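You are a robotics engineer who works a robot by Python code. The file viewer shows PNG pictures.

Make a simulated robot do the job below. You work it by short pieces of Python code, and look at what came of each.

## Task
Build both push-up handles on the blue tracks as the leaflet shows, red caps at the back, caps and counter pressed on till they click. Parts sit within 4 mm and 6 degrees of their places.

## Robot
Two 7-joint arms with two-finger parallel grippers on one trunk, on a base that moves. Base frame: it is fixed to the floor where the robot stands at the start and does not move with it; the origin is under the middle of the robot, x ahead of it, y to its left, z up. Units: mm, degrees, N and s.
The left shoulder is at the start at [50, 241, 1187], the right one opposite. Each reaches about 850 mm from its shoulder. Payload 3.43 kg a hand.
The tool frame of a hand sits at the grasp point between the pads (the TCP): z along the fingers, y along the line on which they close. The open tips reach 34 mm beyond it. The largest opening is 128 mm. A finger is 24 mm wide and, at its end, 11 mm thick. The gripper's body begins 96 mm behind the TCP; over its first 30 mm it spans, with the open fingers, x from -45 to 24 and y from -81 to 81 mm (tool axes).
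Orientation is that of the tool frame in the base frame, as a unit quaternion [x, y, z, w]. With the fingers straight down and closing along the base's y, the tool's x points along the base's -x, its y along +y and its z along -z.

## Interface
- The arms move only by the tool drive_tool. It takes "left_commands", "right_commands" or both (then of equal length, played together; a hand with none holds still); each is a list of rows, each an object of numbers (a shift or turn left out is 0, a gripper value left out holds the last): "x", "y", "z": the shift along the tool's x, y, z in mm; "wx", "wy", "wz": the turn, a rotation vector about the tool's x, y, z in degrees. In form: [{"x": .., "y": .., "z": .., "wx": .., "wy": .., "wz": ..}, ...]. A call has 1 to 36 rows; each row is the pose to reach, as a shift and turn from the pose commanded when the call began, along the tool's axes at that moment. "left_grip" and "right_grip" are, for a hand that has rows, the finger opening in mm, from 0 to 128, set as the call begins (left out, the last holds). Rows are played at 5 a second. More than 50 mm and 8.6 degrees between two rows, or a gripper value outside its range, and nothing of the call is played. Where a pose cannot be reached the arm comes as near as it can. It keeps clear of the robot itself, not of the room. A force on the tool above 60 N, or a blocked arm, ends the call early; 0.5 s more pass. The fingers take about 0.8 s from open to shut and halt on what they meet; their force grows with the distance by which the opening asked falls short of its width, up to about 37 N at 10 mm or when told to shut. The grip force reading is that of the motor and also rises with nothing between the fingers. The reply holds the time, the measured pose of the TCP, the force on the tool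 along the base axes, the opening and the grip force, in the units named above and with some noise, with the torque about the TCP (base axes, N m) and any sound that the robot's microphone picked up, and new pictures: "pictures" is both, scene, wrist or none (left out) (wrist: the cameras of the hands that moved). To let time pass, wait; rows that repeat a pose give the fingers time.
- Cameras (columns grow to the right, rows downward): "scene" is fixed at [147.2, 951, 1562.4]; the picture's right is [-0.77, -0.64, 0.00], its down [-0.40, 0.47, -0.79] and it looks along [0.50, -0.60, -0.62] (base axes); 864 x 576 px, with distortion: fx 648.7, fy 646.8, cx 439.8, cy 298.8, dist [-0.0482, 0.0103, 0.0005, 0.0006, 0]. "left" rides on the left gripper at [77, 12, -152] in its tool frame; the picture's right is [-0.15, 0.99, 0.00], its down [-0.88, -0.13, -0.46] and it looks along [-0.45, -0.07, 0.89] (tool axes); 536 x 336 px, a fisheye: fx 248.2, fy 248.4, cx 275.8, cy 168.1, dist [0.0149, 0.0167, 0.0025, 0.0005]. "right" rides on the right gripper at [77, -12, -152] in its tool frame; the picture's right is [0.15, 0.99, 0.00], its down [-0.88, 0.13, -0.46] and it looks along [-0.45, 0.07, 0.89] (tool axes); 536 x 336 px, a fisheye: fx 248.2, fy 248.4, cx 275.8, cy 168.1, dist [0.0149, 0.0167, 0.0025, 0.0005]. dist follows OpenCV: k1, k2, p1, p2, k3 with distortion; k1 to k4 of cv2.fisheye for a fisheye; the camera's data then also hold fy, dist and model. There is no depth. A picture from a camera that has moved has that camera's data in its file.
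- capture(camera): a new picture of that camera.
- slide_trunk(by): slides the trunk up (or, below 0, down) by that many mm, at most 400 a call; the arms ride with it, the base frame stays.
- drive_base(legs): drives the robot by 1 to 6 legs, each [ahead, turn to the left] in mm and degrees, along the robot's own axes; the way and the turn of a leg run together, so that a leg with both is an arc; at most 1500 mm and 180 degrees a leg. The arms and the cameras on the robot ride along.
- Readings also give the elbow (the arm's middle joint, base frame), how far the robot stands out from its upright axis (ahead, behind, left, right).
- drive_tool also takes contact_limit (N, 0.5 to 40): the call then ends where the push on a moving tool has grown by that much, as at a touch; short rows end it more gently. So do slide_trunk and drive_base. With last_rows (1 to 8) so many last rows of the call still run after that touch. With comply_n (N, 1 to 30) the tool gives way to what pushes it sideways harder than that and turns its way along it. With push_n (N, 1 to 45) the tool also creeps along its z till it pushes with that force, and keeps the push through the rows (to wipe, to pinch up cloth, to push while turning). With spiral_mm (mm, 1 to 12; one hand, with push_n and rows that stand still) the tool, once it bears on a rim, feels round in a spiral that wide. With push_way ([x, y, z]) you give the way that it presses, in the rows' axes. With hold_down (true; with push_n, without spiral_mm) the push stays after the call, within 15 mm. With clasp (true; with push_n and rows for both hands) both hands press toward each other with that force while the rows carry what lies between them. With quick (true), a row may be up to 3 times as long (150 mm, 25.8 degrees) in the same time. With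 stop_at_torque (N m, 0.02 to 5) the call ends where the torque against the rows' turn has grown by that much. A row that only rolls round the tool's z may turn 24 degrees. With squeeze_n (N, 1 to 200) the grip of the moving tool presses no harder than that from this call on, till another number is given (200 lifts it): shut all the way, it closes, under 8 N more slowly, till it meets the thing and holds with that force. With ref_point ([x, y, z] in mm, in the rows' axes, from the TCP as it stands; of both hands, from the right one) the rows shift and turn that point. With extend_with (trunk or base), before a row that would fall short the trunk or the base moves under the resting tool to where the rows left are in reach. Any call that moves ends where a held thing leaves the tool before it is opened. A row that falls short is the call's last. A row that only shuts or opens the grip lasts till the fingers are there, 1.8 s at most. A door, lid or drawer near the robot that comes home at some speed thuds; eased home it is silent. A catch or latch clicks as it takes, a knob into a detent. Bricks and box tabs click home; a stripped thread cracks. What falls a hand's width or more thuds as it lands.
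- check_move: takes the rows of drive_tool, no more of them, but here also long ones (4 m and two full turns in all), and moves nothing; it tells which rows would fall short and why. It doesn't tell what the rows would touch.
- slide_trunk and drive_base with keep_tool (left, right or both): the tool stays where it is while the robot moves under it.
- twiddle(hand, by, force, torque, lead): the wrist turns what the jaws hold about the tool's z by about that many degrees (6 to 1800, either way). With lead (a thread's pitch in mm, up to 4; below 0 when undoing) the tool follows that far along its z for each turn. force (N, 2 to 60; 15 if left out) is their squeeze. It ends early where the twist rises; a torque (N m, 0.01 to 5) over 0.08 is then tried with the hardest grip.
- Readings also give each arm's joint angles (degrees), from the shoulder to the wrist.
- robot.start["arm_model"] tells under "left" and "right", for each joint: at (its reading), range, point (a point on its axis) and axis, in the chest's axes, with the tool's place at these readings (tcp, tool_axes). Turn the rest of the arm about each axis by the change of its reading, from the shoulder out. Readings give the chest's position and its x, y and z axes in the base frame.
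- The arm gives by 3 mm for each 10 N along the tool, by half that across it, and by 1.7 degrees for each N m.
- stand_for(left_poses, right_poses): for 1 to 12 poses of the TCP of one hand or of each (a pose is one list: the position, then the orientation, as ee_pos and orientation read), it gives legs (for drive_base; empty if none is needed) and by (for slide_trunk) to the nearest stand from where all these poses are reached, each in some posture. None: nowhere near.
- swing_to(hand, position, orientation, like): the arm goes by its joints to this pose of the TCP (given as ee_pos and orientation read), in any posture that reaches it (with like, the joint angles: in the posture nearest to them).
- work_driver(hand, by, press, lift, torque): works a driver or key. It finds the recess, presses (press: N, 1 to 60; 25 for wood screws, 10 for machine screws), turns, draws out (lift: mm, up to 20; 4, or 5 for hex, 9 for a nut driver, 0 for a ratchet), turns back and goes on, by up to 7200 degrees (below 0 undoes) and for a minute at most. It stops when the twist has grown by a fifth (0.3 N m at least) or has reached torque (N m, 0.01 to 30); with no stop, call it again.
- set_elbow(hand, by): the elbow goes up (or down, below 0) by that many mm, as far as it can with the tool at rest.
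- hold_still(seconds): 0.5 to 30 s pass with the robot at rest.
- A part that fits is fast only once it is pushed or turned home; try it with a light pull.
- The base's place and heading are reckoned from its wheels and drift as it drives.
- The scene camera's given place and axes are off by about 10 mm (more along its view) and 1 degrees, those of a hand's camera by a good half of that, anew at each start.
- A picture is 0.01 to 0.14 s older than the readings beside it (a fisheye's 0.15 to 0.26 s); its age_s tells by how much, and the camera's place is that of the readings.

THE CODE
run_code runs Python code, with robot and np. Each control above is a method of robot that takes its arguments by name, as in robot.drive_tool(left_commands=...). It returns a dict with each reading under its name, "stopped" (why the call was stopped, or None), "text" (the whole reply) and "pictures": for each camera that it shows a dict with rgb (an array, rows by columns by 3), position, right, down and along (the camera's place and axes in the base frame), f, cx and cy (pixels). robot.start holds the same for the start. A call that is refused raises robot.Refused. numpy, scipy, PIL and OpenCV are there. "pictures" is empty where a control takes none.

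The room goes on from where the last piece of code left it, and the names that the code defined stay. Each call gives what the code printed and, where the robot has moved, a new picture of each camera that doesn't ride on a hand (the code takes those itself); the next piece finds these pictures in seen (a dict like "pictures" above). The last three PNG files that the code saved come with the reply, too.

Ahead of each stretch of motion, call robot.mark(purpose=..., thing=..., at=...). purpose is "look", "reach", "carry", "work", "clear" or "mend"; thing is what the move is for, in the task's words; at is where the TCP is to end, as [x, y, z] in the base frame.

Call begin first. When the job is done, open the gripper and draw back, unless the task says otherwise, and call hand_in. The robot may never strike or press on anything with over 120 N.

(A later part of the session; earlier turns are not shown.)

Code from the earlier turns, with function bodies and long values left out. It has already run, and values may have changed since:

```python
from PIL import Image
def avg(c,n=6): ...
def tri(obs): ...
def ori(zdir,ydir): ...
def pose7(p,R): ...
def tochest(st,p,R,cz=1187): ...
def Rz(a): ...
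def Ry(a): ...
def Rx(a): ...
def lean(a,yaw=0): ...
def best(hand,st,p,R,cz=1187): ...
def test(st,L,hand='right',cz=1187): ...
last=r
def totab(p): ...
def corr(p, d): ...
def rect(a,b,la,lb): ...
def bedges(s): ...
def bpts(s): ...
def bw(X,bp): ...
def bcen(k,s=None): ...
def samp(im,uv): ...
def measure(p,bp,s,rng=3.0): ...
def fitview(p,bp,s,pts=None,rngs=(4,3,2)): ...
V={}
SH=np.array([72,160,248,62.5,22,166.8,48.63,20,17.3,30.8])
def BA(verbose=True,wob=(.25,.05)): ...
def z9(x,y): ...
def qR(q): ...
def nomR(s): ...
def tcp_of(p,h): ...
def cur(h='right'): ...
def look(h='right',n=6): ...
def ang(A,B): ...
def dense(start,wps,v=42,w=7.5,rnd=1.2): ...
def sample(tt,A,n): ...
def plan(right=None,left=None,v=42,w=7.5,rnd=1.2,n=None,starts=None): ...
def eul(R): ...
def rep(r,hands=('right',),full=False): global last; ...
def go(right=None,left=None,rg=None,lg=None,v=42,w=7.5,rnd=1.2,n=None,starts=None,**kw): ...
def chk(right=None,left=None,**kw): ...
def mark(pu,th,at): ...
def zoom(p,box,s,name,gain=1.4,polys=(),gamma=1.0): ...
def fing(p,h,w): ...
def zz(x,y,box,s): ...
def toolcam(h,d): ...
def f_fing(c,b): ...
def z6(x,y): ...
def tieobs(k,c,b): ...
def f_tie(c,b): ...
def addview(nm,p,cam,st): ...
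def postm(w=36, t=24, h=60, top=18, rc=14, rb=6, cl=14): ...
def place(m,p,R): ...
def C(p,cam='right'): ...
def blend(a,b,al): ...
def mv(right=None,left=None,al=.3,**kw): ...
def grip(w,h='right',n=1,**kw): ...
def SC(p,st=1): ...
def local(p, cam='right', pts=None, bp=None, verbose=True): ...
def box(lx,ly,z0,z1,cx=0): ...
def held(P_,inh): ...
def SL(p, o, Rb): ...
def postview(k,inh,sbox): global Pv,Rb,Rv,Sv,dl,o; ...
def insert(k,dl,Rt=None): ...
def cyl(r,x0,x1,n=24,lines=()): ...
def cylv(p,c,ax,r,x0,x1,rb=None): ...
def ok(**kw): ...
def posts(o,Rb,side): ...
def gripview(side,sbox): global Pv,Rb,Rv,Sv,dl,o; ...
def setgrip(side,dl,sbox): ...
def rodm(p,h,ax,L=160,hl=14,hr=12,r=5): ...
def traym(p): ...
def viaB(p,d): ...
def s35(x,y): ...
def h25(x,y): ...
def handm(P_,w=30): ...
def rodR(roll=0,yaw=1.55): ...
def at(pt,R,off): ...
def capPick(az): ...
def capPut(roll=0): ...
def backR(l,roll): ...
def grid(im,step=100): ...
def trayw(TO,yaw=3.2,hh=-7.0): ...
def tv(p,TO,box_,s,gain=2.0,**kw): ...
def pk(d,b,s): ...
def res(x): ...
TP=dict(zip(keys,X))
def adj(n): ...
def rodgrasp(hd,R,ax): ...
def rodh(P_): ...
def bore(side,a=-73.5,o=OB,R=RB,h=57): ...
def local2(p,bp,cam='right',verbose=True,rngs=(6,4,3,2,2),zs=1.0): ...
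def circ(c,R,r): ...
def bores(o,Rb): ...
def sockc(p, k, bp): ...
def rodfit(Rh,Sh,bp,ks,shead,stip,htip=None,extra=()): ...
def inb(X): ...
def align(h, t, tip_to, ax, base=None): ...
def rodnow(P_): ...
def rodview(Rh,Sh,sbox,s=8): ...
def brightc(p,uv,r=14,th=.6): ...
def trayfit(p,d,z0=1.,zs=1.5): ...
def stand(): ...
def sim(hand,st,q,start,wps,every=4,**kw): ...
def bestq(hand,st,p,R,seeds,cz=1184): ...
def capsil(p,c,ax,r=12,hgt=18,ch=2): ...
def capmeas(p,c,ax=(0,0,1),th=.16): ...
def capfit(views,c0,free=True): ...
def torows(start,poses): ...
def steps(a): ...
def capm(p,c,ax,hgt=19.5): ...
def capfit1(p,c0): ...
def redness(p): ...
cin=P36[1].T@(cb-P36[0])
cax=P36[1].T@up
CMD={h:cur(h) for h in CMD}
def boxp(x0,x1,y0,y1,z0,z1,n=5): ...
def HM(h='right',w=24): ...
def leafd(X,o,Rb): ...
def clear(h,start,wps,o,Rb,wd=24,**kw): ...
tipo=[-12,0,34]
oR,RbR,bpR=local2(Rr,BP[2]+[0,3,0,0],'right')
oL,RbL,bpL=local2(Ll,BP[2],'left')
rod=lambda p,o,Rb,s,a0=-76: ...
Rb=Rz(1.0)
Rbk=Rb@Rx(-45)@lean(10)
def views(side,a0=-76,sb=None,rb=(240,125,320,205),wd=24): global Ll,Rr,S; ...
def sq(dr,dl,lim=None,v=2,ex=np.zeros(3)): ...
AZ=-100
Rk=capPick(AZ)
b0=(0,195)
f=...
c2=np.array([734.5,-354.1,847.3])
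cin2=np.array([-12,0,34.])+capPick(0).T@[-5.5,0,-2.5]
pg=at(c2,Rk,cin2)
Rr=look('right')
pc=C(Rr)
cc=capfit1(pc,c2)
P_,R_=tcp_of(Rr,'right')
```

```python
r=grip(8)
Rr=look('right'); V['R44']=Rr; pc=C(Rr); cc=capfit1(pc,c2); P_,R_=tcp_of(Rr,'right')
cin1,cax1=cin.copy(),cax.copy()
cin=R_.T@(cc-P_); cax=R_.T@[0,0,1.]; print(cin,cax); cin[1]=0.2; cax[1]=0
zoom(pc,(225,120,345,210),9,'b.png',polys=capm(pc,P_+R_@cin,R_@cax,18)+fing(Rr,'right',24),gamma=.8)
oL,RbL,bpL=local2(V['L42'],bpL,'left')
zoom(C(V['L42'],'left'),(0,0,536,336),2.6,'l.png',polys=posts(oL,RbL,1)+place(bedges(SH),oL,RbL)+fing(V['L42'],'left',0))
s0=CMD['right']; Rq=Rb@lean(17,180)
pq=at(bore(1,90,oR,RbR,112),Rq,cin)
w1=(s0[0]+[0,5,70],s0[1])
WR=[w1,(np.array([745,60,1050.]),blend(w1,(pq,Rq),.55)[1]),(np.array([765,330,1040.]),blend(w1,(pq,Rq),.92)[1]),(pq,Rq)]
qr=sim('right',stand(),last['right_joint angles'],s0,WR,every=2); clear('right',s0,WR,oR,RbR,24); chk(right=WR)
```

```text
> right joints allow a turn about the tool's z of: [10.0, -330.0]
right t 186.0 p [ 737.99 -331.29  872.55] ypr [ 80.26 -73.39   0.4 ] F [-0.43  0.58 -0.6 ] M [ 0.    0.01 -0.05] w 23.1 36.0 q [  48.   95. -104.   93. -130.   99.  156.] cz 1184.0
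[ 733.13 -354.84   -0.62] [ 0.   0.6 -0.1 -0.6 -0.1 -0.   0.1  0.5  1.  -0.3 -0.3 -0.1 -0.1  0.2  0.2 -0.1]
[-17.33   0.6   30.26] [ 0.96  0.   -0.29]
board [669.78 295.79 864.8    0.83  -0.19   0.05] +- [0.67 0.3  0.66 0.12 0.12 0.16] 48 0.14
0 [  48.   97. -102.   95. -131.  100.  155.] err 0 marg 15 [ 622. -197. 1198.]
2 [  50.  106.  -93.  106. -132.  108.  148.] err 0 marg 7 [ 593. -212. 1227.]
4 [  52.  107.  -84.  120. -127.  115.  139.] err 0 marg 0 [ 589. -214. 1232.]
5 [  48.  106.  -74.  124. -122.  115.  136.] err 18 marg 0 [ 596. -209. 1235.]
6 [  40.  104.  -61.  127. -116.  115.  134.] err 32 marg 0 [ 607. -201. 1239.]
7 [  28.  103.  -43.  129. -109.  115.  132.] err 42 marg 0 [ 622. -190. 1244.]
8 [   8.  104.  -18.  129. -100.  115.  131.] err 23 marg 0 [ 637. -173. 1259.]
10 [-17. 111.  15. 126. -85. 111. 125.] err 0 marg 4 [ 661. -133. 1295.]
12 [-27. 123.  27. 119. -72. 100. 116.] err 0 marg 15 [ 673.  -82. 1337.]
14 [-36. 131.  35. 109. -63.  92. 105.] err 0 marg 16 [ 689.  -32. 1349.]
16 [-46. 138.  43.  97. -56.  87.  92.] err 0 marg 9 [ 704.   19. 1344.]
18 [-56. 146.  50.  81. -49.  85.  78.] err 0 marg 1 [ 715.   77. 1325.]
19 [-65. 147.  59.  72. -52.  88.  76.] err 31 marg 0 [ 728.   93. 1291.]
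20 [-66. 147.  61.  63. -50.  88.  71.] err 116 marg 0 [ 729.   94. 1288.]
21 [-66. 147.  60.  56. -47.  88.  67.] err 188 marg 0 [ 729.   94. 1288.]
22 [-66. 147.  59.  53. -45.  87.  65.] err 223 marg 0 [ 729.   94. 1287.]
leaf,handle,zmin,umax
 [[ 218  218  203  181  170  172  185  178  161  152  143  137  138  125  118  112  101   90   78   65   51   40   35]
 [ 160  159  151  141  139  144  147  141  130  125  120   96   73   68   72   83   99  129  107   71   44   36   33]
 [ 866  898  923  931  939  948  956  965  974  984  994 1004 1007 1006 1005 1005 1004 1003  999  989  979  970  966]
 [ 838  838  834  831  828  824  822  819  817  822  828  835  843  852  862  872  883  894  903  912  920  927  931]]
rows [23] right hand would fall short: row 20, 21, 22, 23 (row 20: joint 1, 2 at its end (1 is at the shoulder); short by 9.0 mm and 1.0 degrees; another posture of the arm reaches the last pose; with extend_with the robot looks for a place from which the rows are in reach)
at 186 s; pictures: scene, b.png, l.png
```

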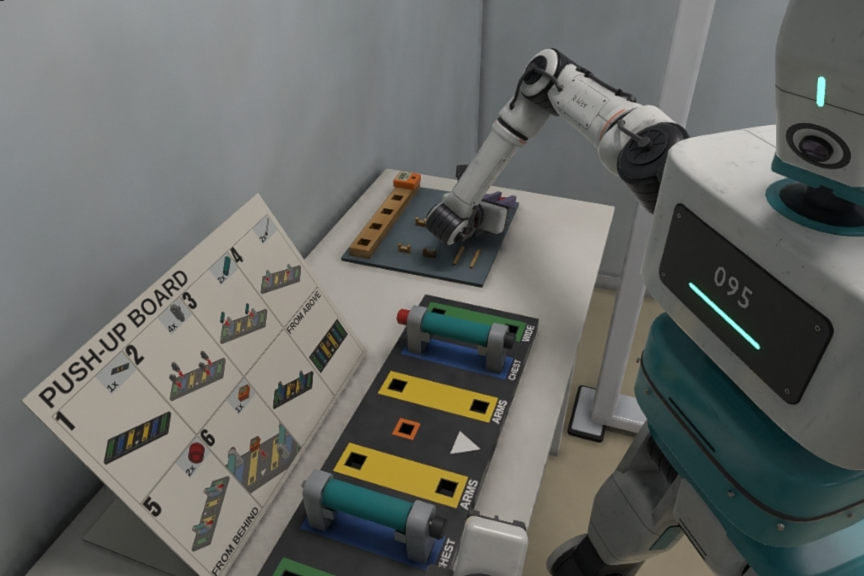

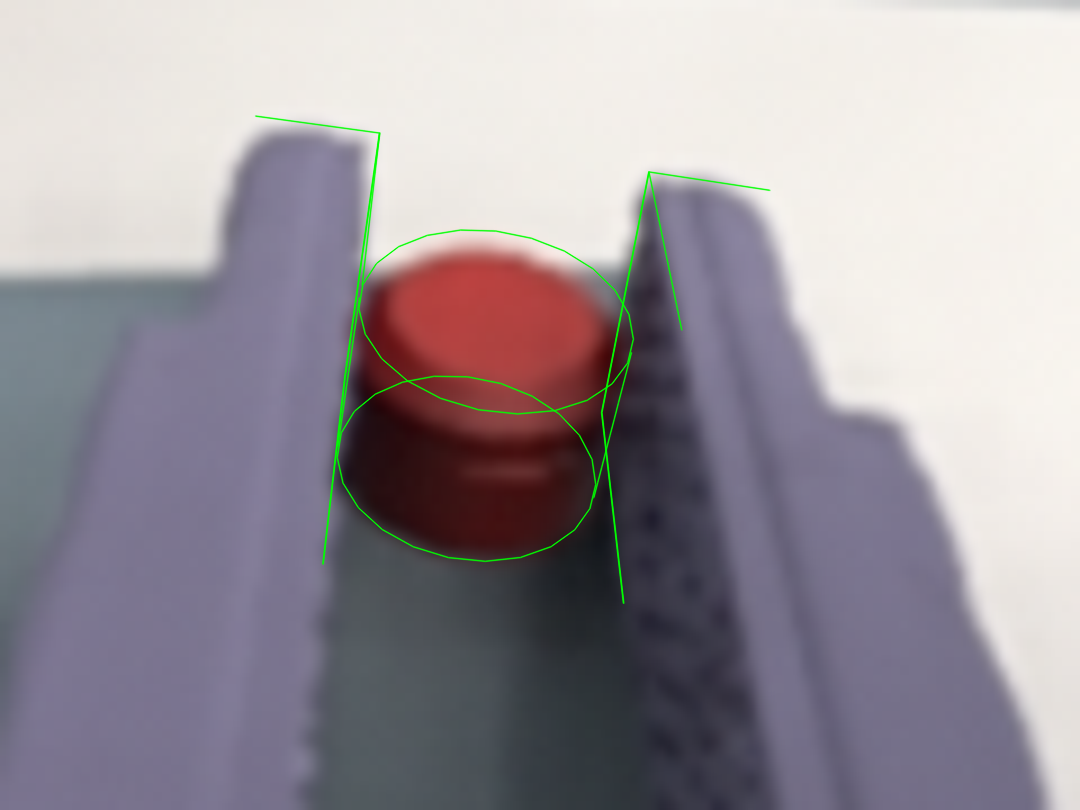

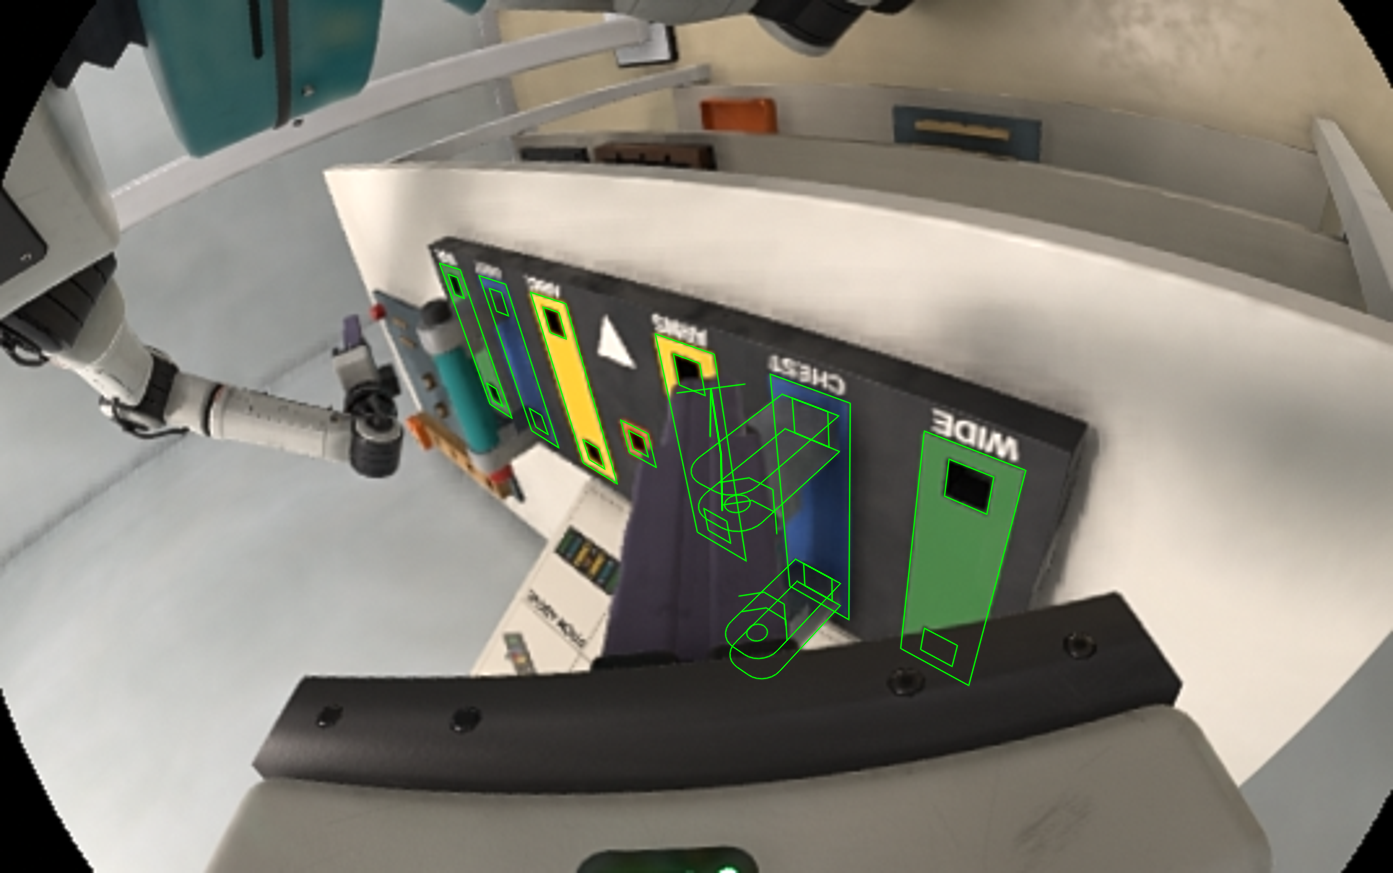

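```python
cin=np.array([-16.9,.2,29.5]); pq=at(bore(1,89,oR,RbR,115),Rq,cin)
w1=(s0[0]+[5,10,50],blend(s0,(pq,Rq),.06)[1])
WR=[w1,(np.array([790,-110,1000.]),blend(s0,(pq,Rq),.62)[1]),(np.array([775,130,1035.]),blend(s0,(pq,Rq),.9)[1]),(np.array([772,350,1035.]),Rq),(pq,Rq)]
qr=sim('right',stand(),last['right_joint angles'],s0,WR,every=2); clear('right',s0,WR,oR,RbR,24); chk(right=WR); print(pq)
```

```text
0 [  48.   98. -102.   96. -132.   99.  153.] err 0 marg 16 [ 619. -198. 1201.]
2 [  50.  107.  -93.  108. -132.  101.  140.] err 0 marg 14 [ 587. -215. 1233.]
4 [  51.  111.  -86.  116. -129.  100.  127.] err 0 marg 15 [ 571. -220. 1248.]
6 [  52.  114.  -78.  120. -122.   99.  113.] err 0 marg 16 [ 561. -223. 1256.]
8 [  54.  114.  -70.  121. -112.   99.   99.] err 0 marg 16 [ 559. -224. 1257.]
10 [  55.  112.  -63.  119. -103.  100.   86.] err 0 marg 15 [ 567. -221. 1251.]
12 [ 56. 105. -54. 116. -94. 106.  80.] err 0 marg 9 [ 596. -210. 1232.]
14 [ 57.  92. -47. 114. -88. 114.  81.] err 0 marg 1 [ 644. -179. 1197.]
15 [ 61.  85. -47. 111. -86. 115.  82.] err 22 marg 0 [ 668. -155. 1179.]
16 [ 70.  79. -54. 108. -83. 115.  82.] err 27 marg 0 [ 688. -130. 1173.]
17 [ 78.  73. -61. 105. -80. 115.  82.] err 15 marg 0 [ 705. -104. 1174.]
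18 [ 81.  67. -64. 101. -79. 115.  83.] err 3 marg 0 [ 721.  -74. 1174.]
20 [ 84.  54. -68.  92. -79. 113.  84.] err 0 marg 2 [ 742.   -7. 1175.]
22 [ 87.  41. -72.  78. -79. 110.  80.] err 0 marg 5 [ 748.   64. 1182.]
24 [ 89.  27. -76.  60. -81. 106.  75.] err 0 marg 9 [ 736.  142. 1187.]
26 [ 90.  16. -79.  43. -82. 104.  69.] err 0 marg 11 [ 713.  197. 1193.]
leaf,handle,zmin,umax
 [[216 213 206 201 201 206 213 222 223 210 200 188 165 140 121 110  85  75  73  70  68  66  63  57  48  41  38]
 [159 159 161 159 164 176 187 194 193 186 178 169 156 137 102  70  57  61  64  71  96 129 103  70  46  38  34]
 [864 889 900 905 911 916 922 929 936 943 951 959 965 972 979 985 991 996 997 997 998 998 998 992 981 972 968]
 [837 837 837 838 839 841 842 848 858 869 879 888 892 895 899 903 906 910 912 913 915 917 919 922 925 928 929]]
rows [27] right hand would fall short: row 24, 25, 26, 27 (row 24: joint 1, 2 at its end (1 is at the shoulder); short by 4.0 mm and 0.0 degrees; another posture of the arm reaches the last pose; with extend_with the robot looks for a place from which the rows are in reach)
[ 781.26  461.02 1003.93]
at 186 s; pictures: scene
```

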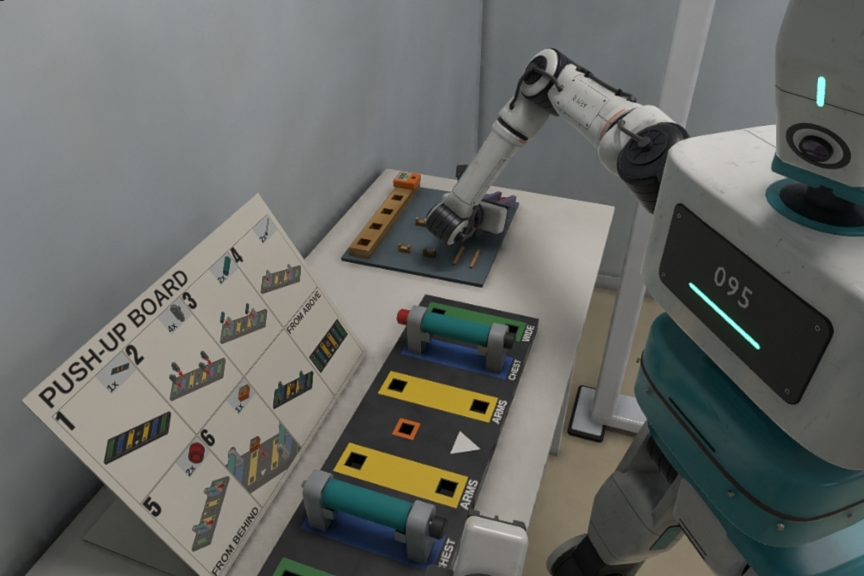

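```python
Rq=Rb@Rx(10)@lean(17,180); pq=at(bore(1,89,oR,RbR,56)+Rb@Rx(10)@[0,0,58],Rq,cin)
for a_ in (74.5,88): 
    x=at(bore(1,a_,oR,RbR,56),Rq,cin); print(leafd(np.array([[98,-12+y,-170.] for y in (-15,15)])@Rq.T+x,oR,RbR))
R2=Rb@Rx(28)@lean(24,175); p2=np.array([795,100,1020.])
w1=(s0[0]+[8,8,48],blend(s0,(p2,R2),.05)[1])
m=blend(w1,(p2,R2),.5); m=(m[0]+[35,0,10],blend(w1,(p2,R2),.58)[1])
WR=[w1,m,(p2,R2),(np.array([775,340,1022.]),Rb@Rx(16)@lean(17,180)),(pq,Rq)]
qr=sim('right',stand(),last['right_joint angles'],s0,WR,every=2); clear('right',s0,WR,oR,RbR,24); chk(right=WR); print(pq)
chk(right=WR+[(at(bore(1,88,oR,RbR,56),Rq,cin),Rq),(at(bore(1,70,oR,RbR,56),Rq,cin),Rq)])
```

```text
[29.9  27.37]
[18.16 15.64]
0 [  49.   98. -102.   96. -132.   99.  153.] err 0 marg 16 [ 618. -199. 1201.]
2 [  50.  108.  -94.  108. -132.   98.  140.] err 0 marg 17 [ 582. -217. 1236.]
4 [  52.  114.  -87.  115. -128.   93.  128.] err 0 marg 22 [ 559. -224. 1254.]
6 [  54.  118.  -81.  119. -120.   88.  114.] err 0 marg 25 [ 540. -229. 1265.]
8 [  56.  120.  -76.  119. -110.   84.   99.] err 0 marg 25 [ 529. -232. 1268.]
10 [ 59. 120. -71. 115. -98.  83.  84.] err 0 marg 27 [ 529. -233. 1264.]
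12 [ 61. 117. -68. 110. -86.  84.  70.] err 0 marg 30 [ 540. -232. 1254.]
14 [ 63. 112. -65. 106. -76.  86.  61.] err 0 marg 29 [ 558. -227. 1241.]
16 [ 64. 107. -64. 102. -67.  89.  53.] err 0 marg 26 [ 584. -217. 1226.]
18 [ 65.  99. -63.  96. -58.  92.  45.] err 0 marg 23 [ 615. -200. 1209.]
20 [ 66.  90. -62.  92. -53.  94.  42.] err 0 marg 21 [ 649. -174. 1189.]
22 [ 69.  78. -60.  95. -62.  93.  56.] err 0 marg 22 [ 689. -128. 1169.]
24 [ 75.  64. -62.  93. -71.  94.  68.] err 0 marg 21 [ 726.  -58. 1156.]
26 [ 81.  48. -67.  84. -77.  96.  74.] err 0 marg 19 [ 746.   28. 1159.]
28 [ 85.  32. -72.  66. -81.  97.  73.] err 0 marg 18 [ 742.  115. 1168.]
29 [ 86.  28. -73.  61. -81.  97.  72.] err 0 marg 18 [ 737.  136. 1172.]
leaf,handle,zmin,umax
 [[217 216 212 213 218 228 239 252 248 238 230 220 209 198 184 166 149 131 113 102  74  38  31  34  40  47  48  42  37  35]
 [159 163 169 174 185 201 213 219 221 216 209 205 202 185 155 128 102  81  67  61  50  46  53  80 115 110  76  48  36  31]
 [865 888 896 899 902 905 909 914 918 924 930 936 943 951 955 958 961 965 969 974 977 978 979 979 980 980 978 971 965 962]
 [838 838 839 839 841 843 846 849 853 865 876 889 899 906 915 923 932 940 949 957 960 955 948 941 934 928 925 927 929 930]]
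rows [30] every row is in reach
[ 781.49  447.21 1001.73]
rows [32] every row is in reach
at 186 s; pictures: scene
```

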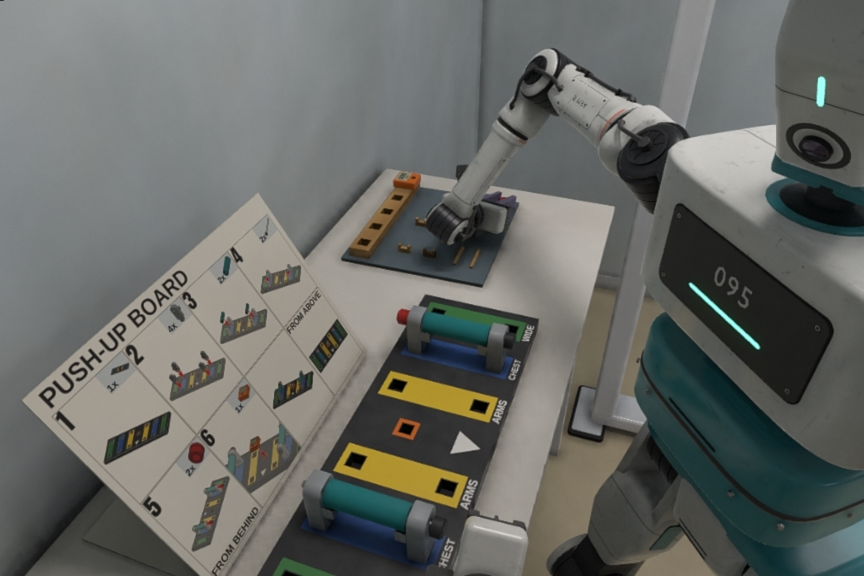

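```python
pq=at(bore(1,82,oR,RbR,56)+Rb@Rx(10)@[0,0,64],Rq,cin)
R2=Rb@Rx(26)@lean(19,175); p2=np.array([778,100,1025.])
w1=(s0[0]+[8,8,48],blend(s0,(p2,R2),.05)[1])
m=blend(w1,(p2,R2),.5); m=(m[0]+[35,0,10],blend(w1,(p2,R2),.58)[1])
WR=[w1,m,(p2,R2),(np.array([768,340,1028.]),Rb@Rx(16)@lean(16,180)),(pq,Rq)]
clear('right',s0,WR,oR,RbR,24); ok(right=WR,n=31)
mark('carry','second red cap to the back of the left handle',at(bore(1,88,oR,RbR,56),Rq,cin))
r=mv(right=WR,n=31,al=.5)
Rr=look('right'); Ll=look('left'); S=totab(avg('scene',6)); V['R45']=Rr; V['L45']=Ll; V['S45']=S
pc=C(Rr); P_,R_=tcp_of(Rr,'right')
zoom(pc,(0,0,536,336),2.6,'r.png',polys=posts(oR,RbR,1)+place(bedges(SH),oR,RbR)+capm(pc,P_+R_@cin,R_@cax,18))
zoom(C(Ll,'left'),(0,0,536,336),2.6,'l.png')
```

```text
leaf,handle,zmin,umax
 [[217 215 212 212 218 228 240 254 247 238 231 221 211 201 187 172 157 136 121 113  84  58  53  54  58  61  59  52  47  44]
 [159 162 167 171 180 196 208 215 217 212 204 200 196 182 152 124  99  78  66  59  48  47  56  84 119 111  78  51  40  35]
 [864 888 897 900 903 907 911 916 921 926 932 939 946 953 959 963 966 970 975 979 983 983 984 985 986 986 983 977 971 968]
 [838 838 838 837 838 839 841 842 844 853 864 875 884 889 894 900 908 915 923 930 932 930 926 923 919 916 916 919 922 923]]
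every row is in reach
  > right joints allow a turn about the tool's z of: [100.0, -240.0]
right t 192.7 p [ 775.79  445.46 1004.8 ] ypr [-175.86   16.59  -10.09] F [-0.16  0.16 -0.5 ] M [ 0.01 -0.04  0.01] w 22.7 37.2 q [ 88.  28. -77.  63. -78.  96.  73.] cz 1184.1
   off [ 1.29 -0.6  -2.84] 0.42 None
at 193 s; pictures: scene, r.png, l.png
```

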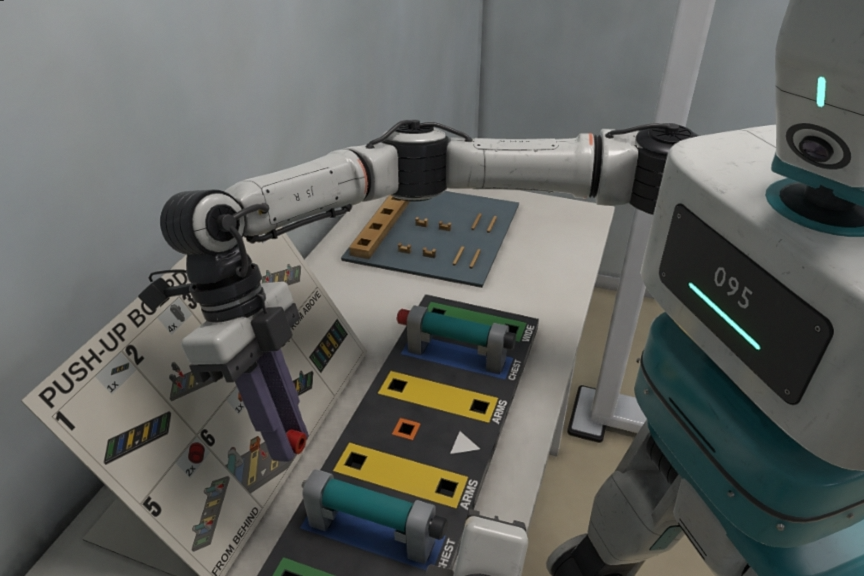

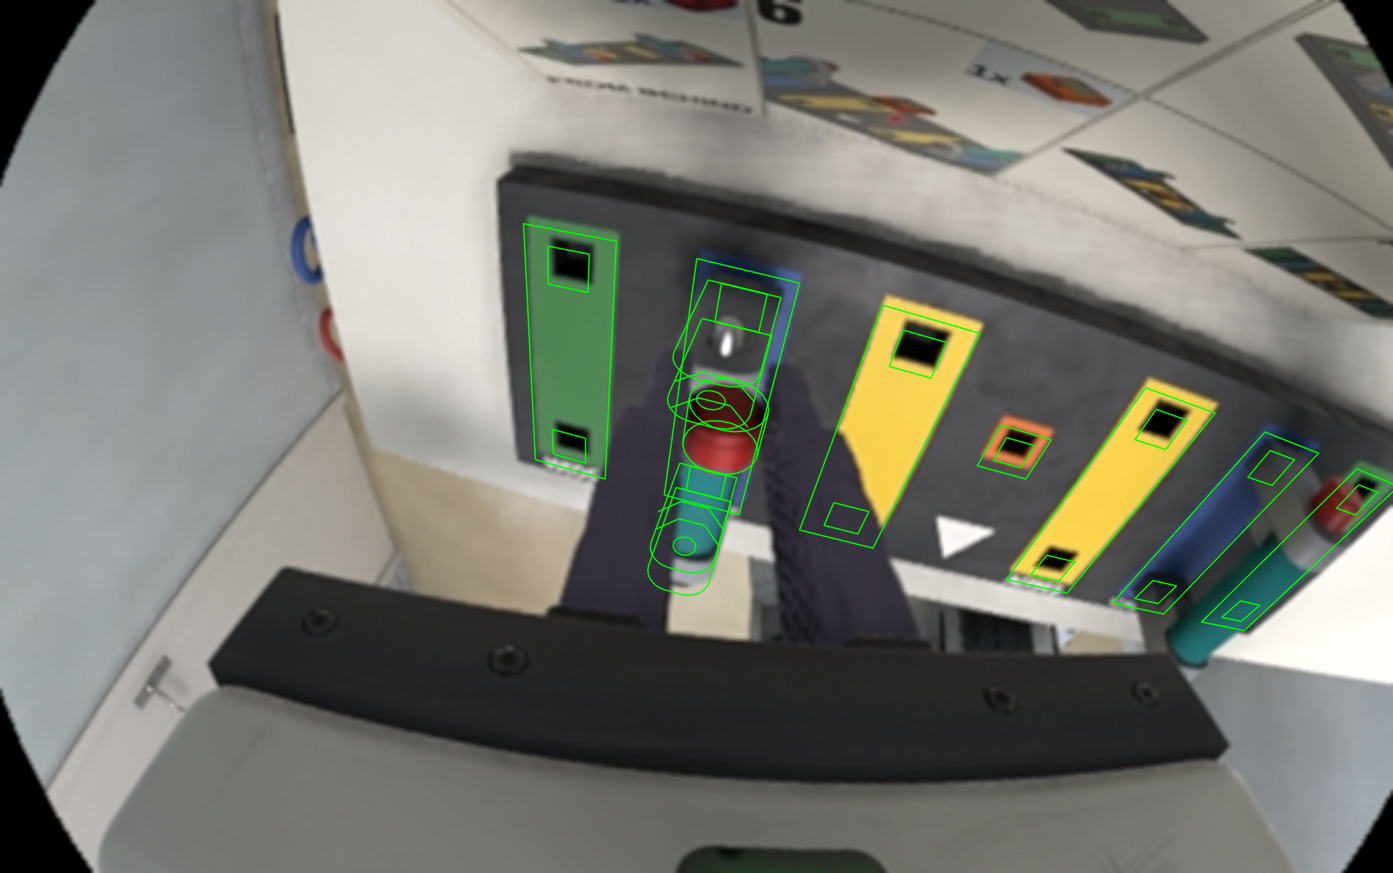

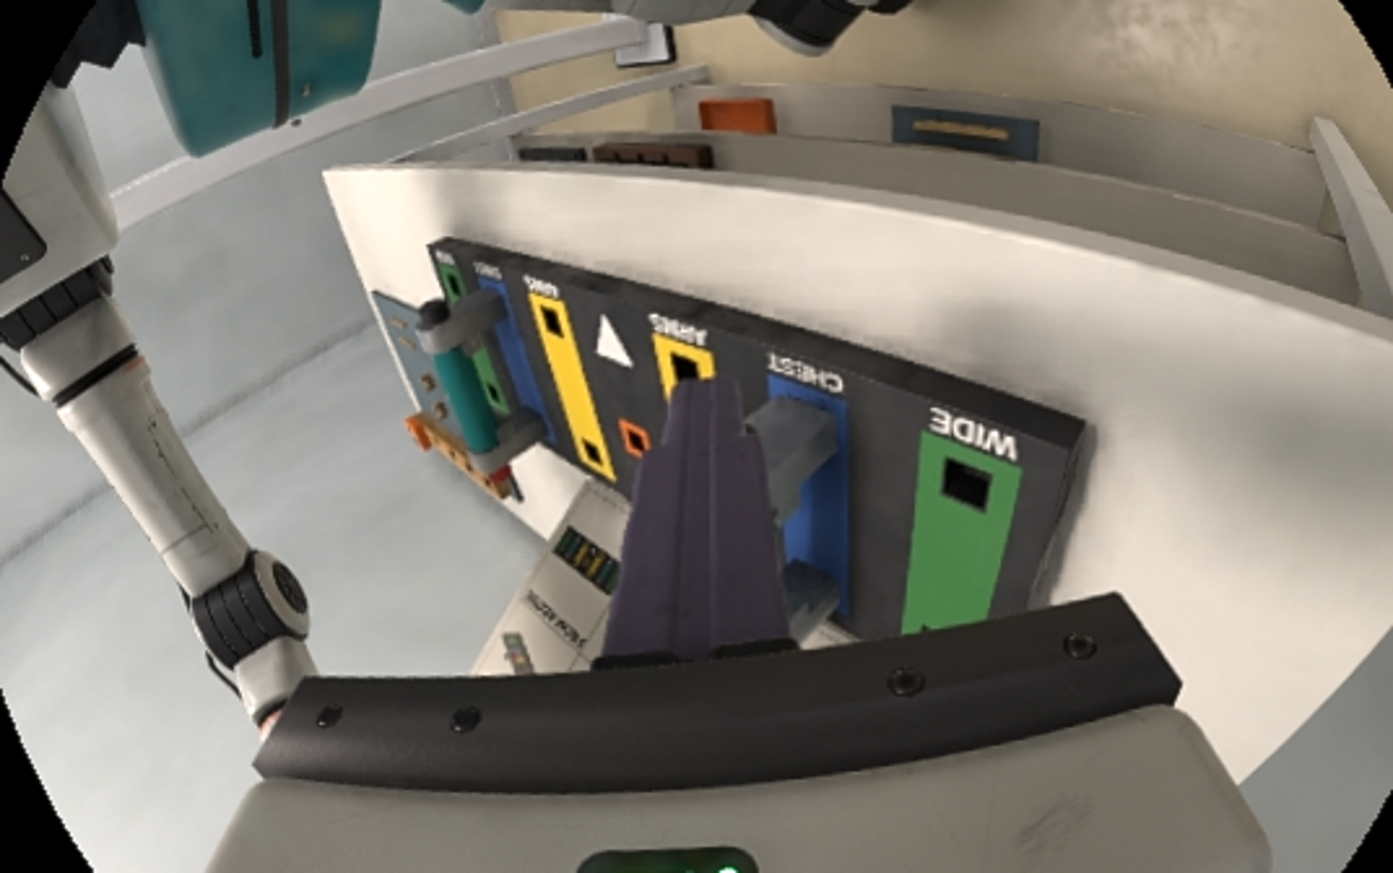

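```python
oR,RbR,bpR=local2(Rr,bpR+[4,0,0,0],'right'); o1,Rb1,_=local(Rr,bp=bpR)
oL,RbL,bpL=local2(Ll,bpL,'left'); o2,Rb2,_=local(Ll,'left',bp=bpL)
print(bore(1,80,oR,RbR),bore(1,80,o1,Rb1)); print(bore(1,-88,oL,RbL),bore(1,-88,o2,Rb2))
sl=SL(S,oR,RbR); P_,R_=tcp_of(Rr,'right'); print('cap',(P_+R_@cin-oR)@RbR, RbR.T@R_@cax,'cam',(pc['position']-oR)@RbR)
sb=(255,415,345,515)
a=zoom(sl,sb,8,None,polys=rod(sl,oR,RbR,1)+capm(sl,P_+R_@cin,R_@cax,18)+fing(Rr,'right',24),gamma=.8); b=zoom(sl,sb,8,None,gamma=.8)
Image.fromarray(np.hstack([a,b])).save('s.png')
a=zoom(pc,(240,105,320,190),9,None,polys=rod(pc,oR,RbR,1)[4:]+capm(pc,P_+R_@cin,R_@cax,18)+posts(oR,RbR,1)[:2],gamma=.7); b=zoom(pc,(240,105,320,190),9,None,gamma=.7)
Image.fromarray(np.hstack([a,b])).save('r.png')
s42=SL(V['S42'],oR,RbR)
a=zoom(s42,(180,350,340,530),4,None); b=zoom(pc,(270,0,450,100),4,None)
im=np.zeros((720,1360,3),np.uint8); im[:720,:640]=a; im[:400,640:]=b; Image.fromarray(im).save('l.png')
```

```text
board [673.06 297.09 863.02   1.13   0.27  -0.23] +- [0.41 0.29 0.37 0.04 0.05 0.1 ] 144 0.10
local board [674.19 298.31 861.39] [ 1.12 -0.36  0.3 ] 146 0.10
board [669.11 295.5  864.62   0.84  -0.33   0.08] +- [0.67 0.3  0.65 0.12 0.12 0.16] 49 0.15
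local board [665.83 293.11 866.96] [ 1.15  0.07 -1.39] 38 0.14
[750.74 459.6  919.52] [750.7  459.53 919.72]
[578.58 453.33 922.33] [574.68 452.66 920.16]
cap [ 80.3  149.33 119.28] [ 1.    0.   -0.01] cam [223.31 139.44 264.86]
at 193 s; pictures: s.png, r.png, l.png
```

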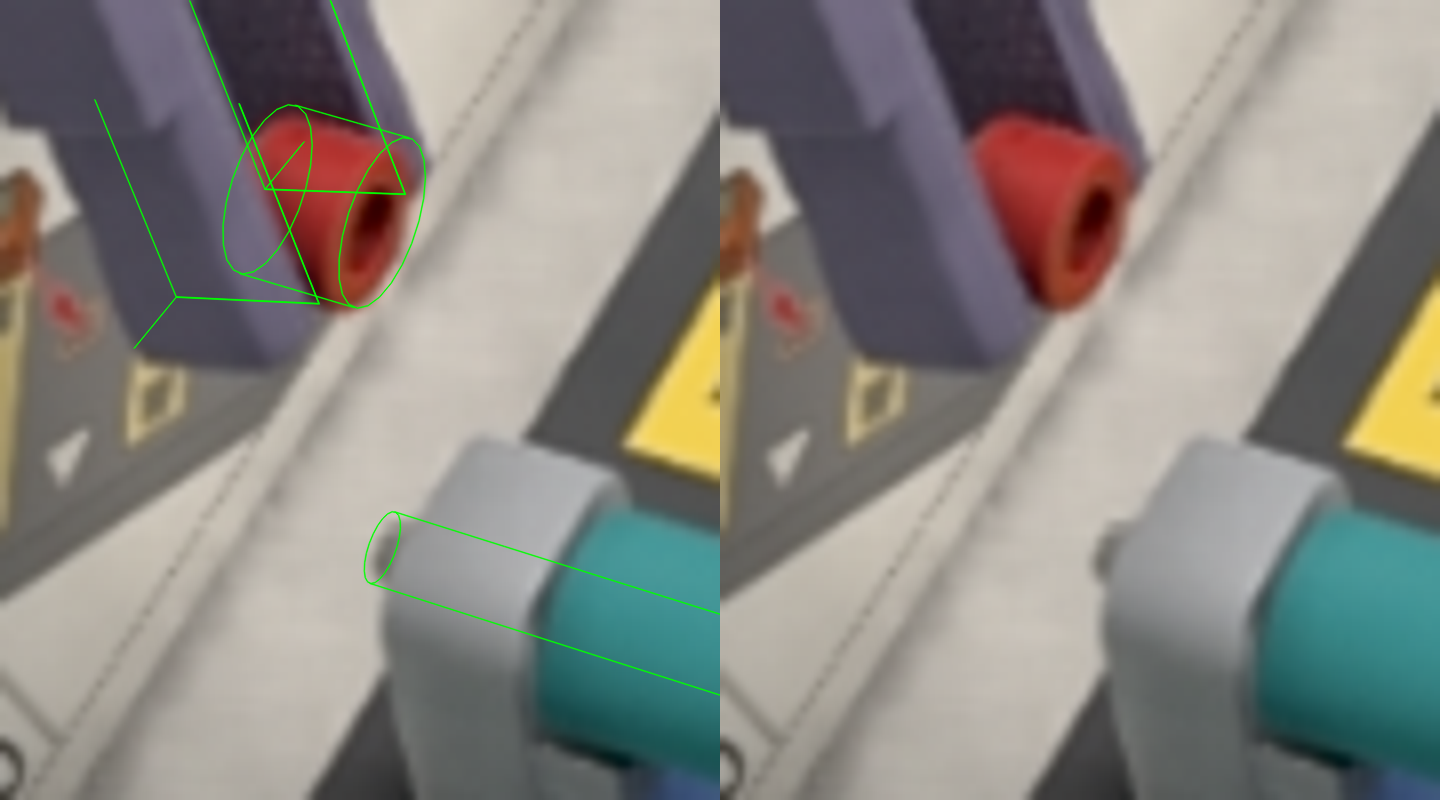

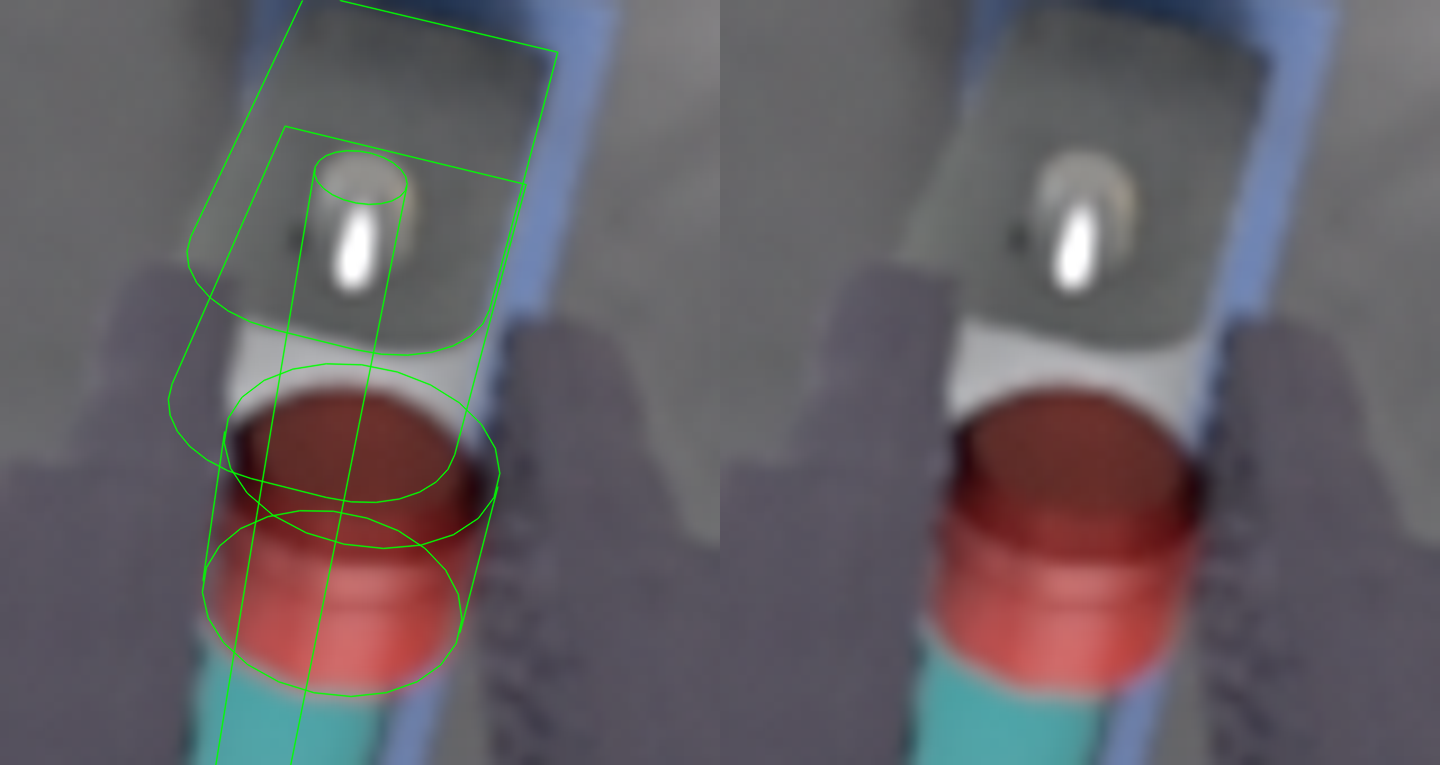

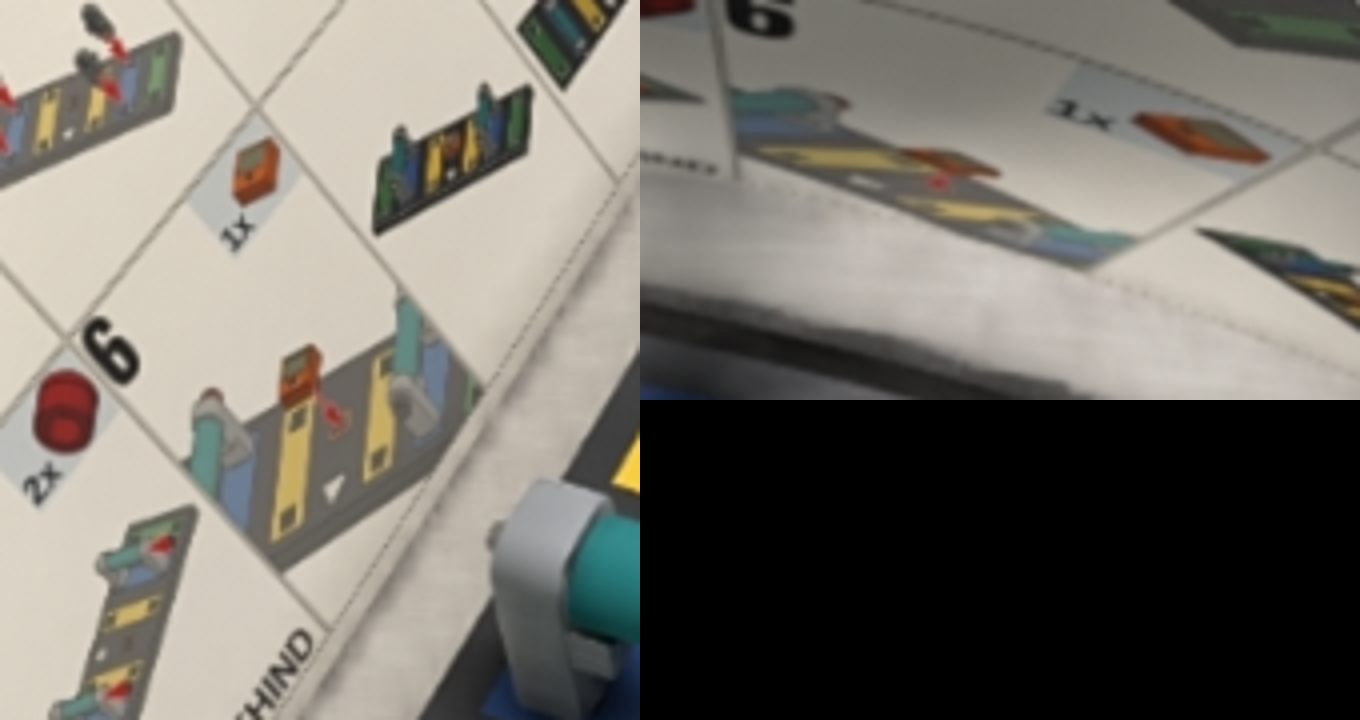

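```python
for u1,u2 in (((257,105),(678,147)),((330,632),(97,178))):
    X,e=tri([(s42,zz(*u1,(180,350),4)),(pc,zz(*u2,(270,0),4))]); B=(X-oR)@RbR; print(B,e,'plane a',.569*B[2]+154.4)
    assert B[0]>.569*B[2]+154.4-5
UP=Rb@Rx(10)@[0,0,1]; LT=Rb@Rx(10)@[0,1,0]
tip=lambda a_: oR+RbR@[a_,159.7,56]
CMD['right']=tcp_of(Rr,'right'); CMD['left']=tcp_of(Ll,'left')
WR=[(at(tip(88.5)+22*UP,Rq,cin),Rq),(at(tip(88),Rq,cin),Rq)]
WL=[(at(bore(1,-101,oL,RbL,56.5)+Rb@Rx(-45)@[0,1.3,5],Rbk,tipo),Rbk),(at(bore(1,-94,oL,RbL,56.5)+Rb@Rx(-45)@[0,1.3,-2],Rbk,tipo),Rbk)]
clear('right',CMD['right'],WR,oR,RbR,v=10); ok(right=WR,left=WL,v=10)
r=mv(right=WR,left=WL,v=10,al=0)
views(1)
```

```text
[212.76  66.12  99.69] [array([-0.,  0.]), array([0., 0.])] plane a 211.12285213415186
[147.64 167.62 -14.73] [array([-0.2,  0.1]), array([0.2, 0.2])] plane a 146.01898448475603
leaf,handle,zmin,umax
 [[ 43  38  33  27  21  16  12   9   7]
 [ 31  25  18  10   2   2   2   1   1]
 [962 955 947 938 930 921 912 905 902]
 [925 926 928 930 931 932 932 932 932]]
every row is in reach
  > left joints allow a turn about the tool's z of: [190.0, -180.0]
  > right joints allow a turn about the tool's z of: [100.0, -240.0]
right t 194.9 p [782.74 456.53 942.2 ] ypr [-176.08   16.85  -10.72] F [-0.45  1.12 -0.8 ] M [0.   0.01 0.04] w 22.7 36.8 q [ 82.  27. -79.  59. -80.  90.  69.] cz 1184.1
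left t 194.9 p [553.97 474.8  939.97] ypr [  7.97   7.23 -45.11] F [ 0.34 -0.23 -0.8 ] M [ 0.02 -0.01  0.03] w 0.0 27.2 q [ 78.  36. -88.  95. 122. -63.  12.] cz 1184.1
   off [-0.86  0.48  0.69] 0.34 None
   off [-0.51  0.17 -1.74] 0.38 None
cap in board [ 87.11 160.38  56.77]
left tip in board [-94.49 159.81  52.33]
at 195 s; pictures: scene, s.png, r.png, l.png
```

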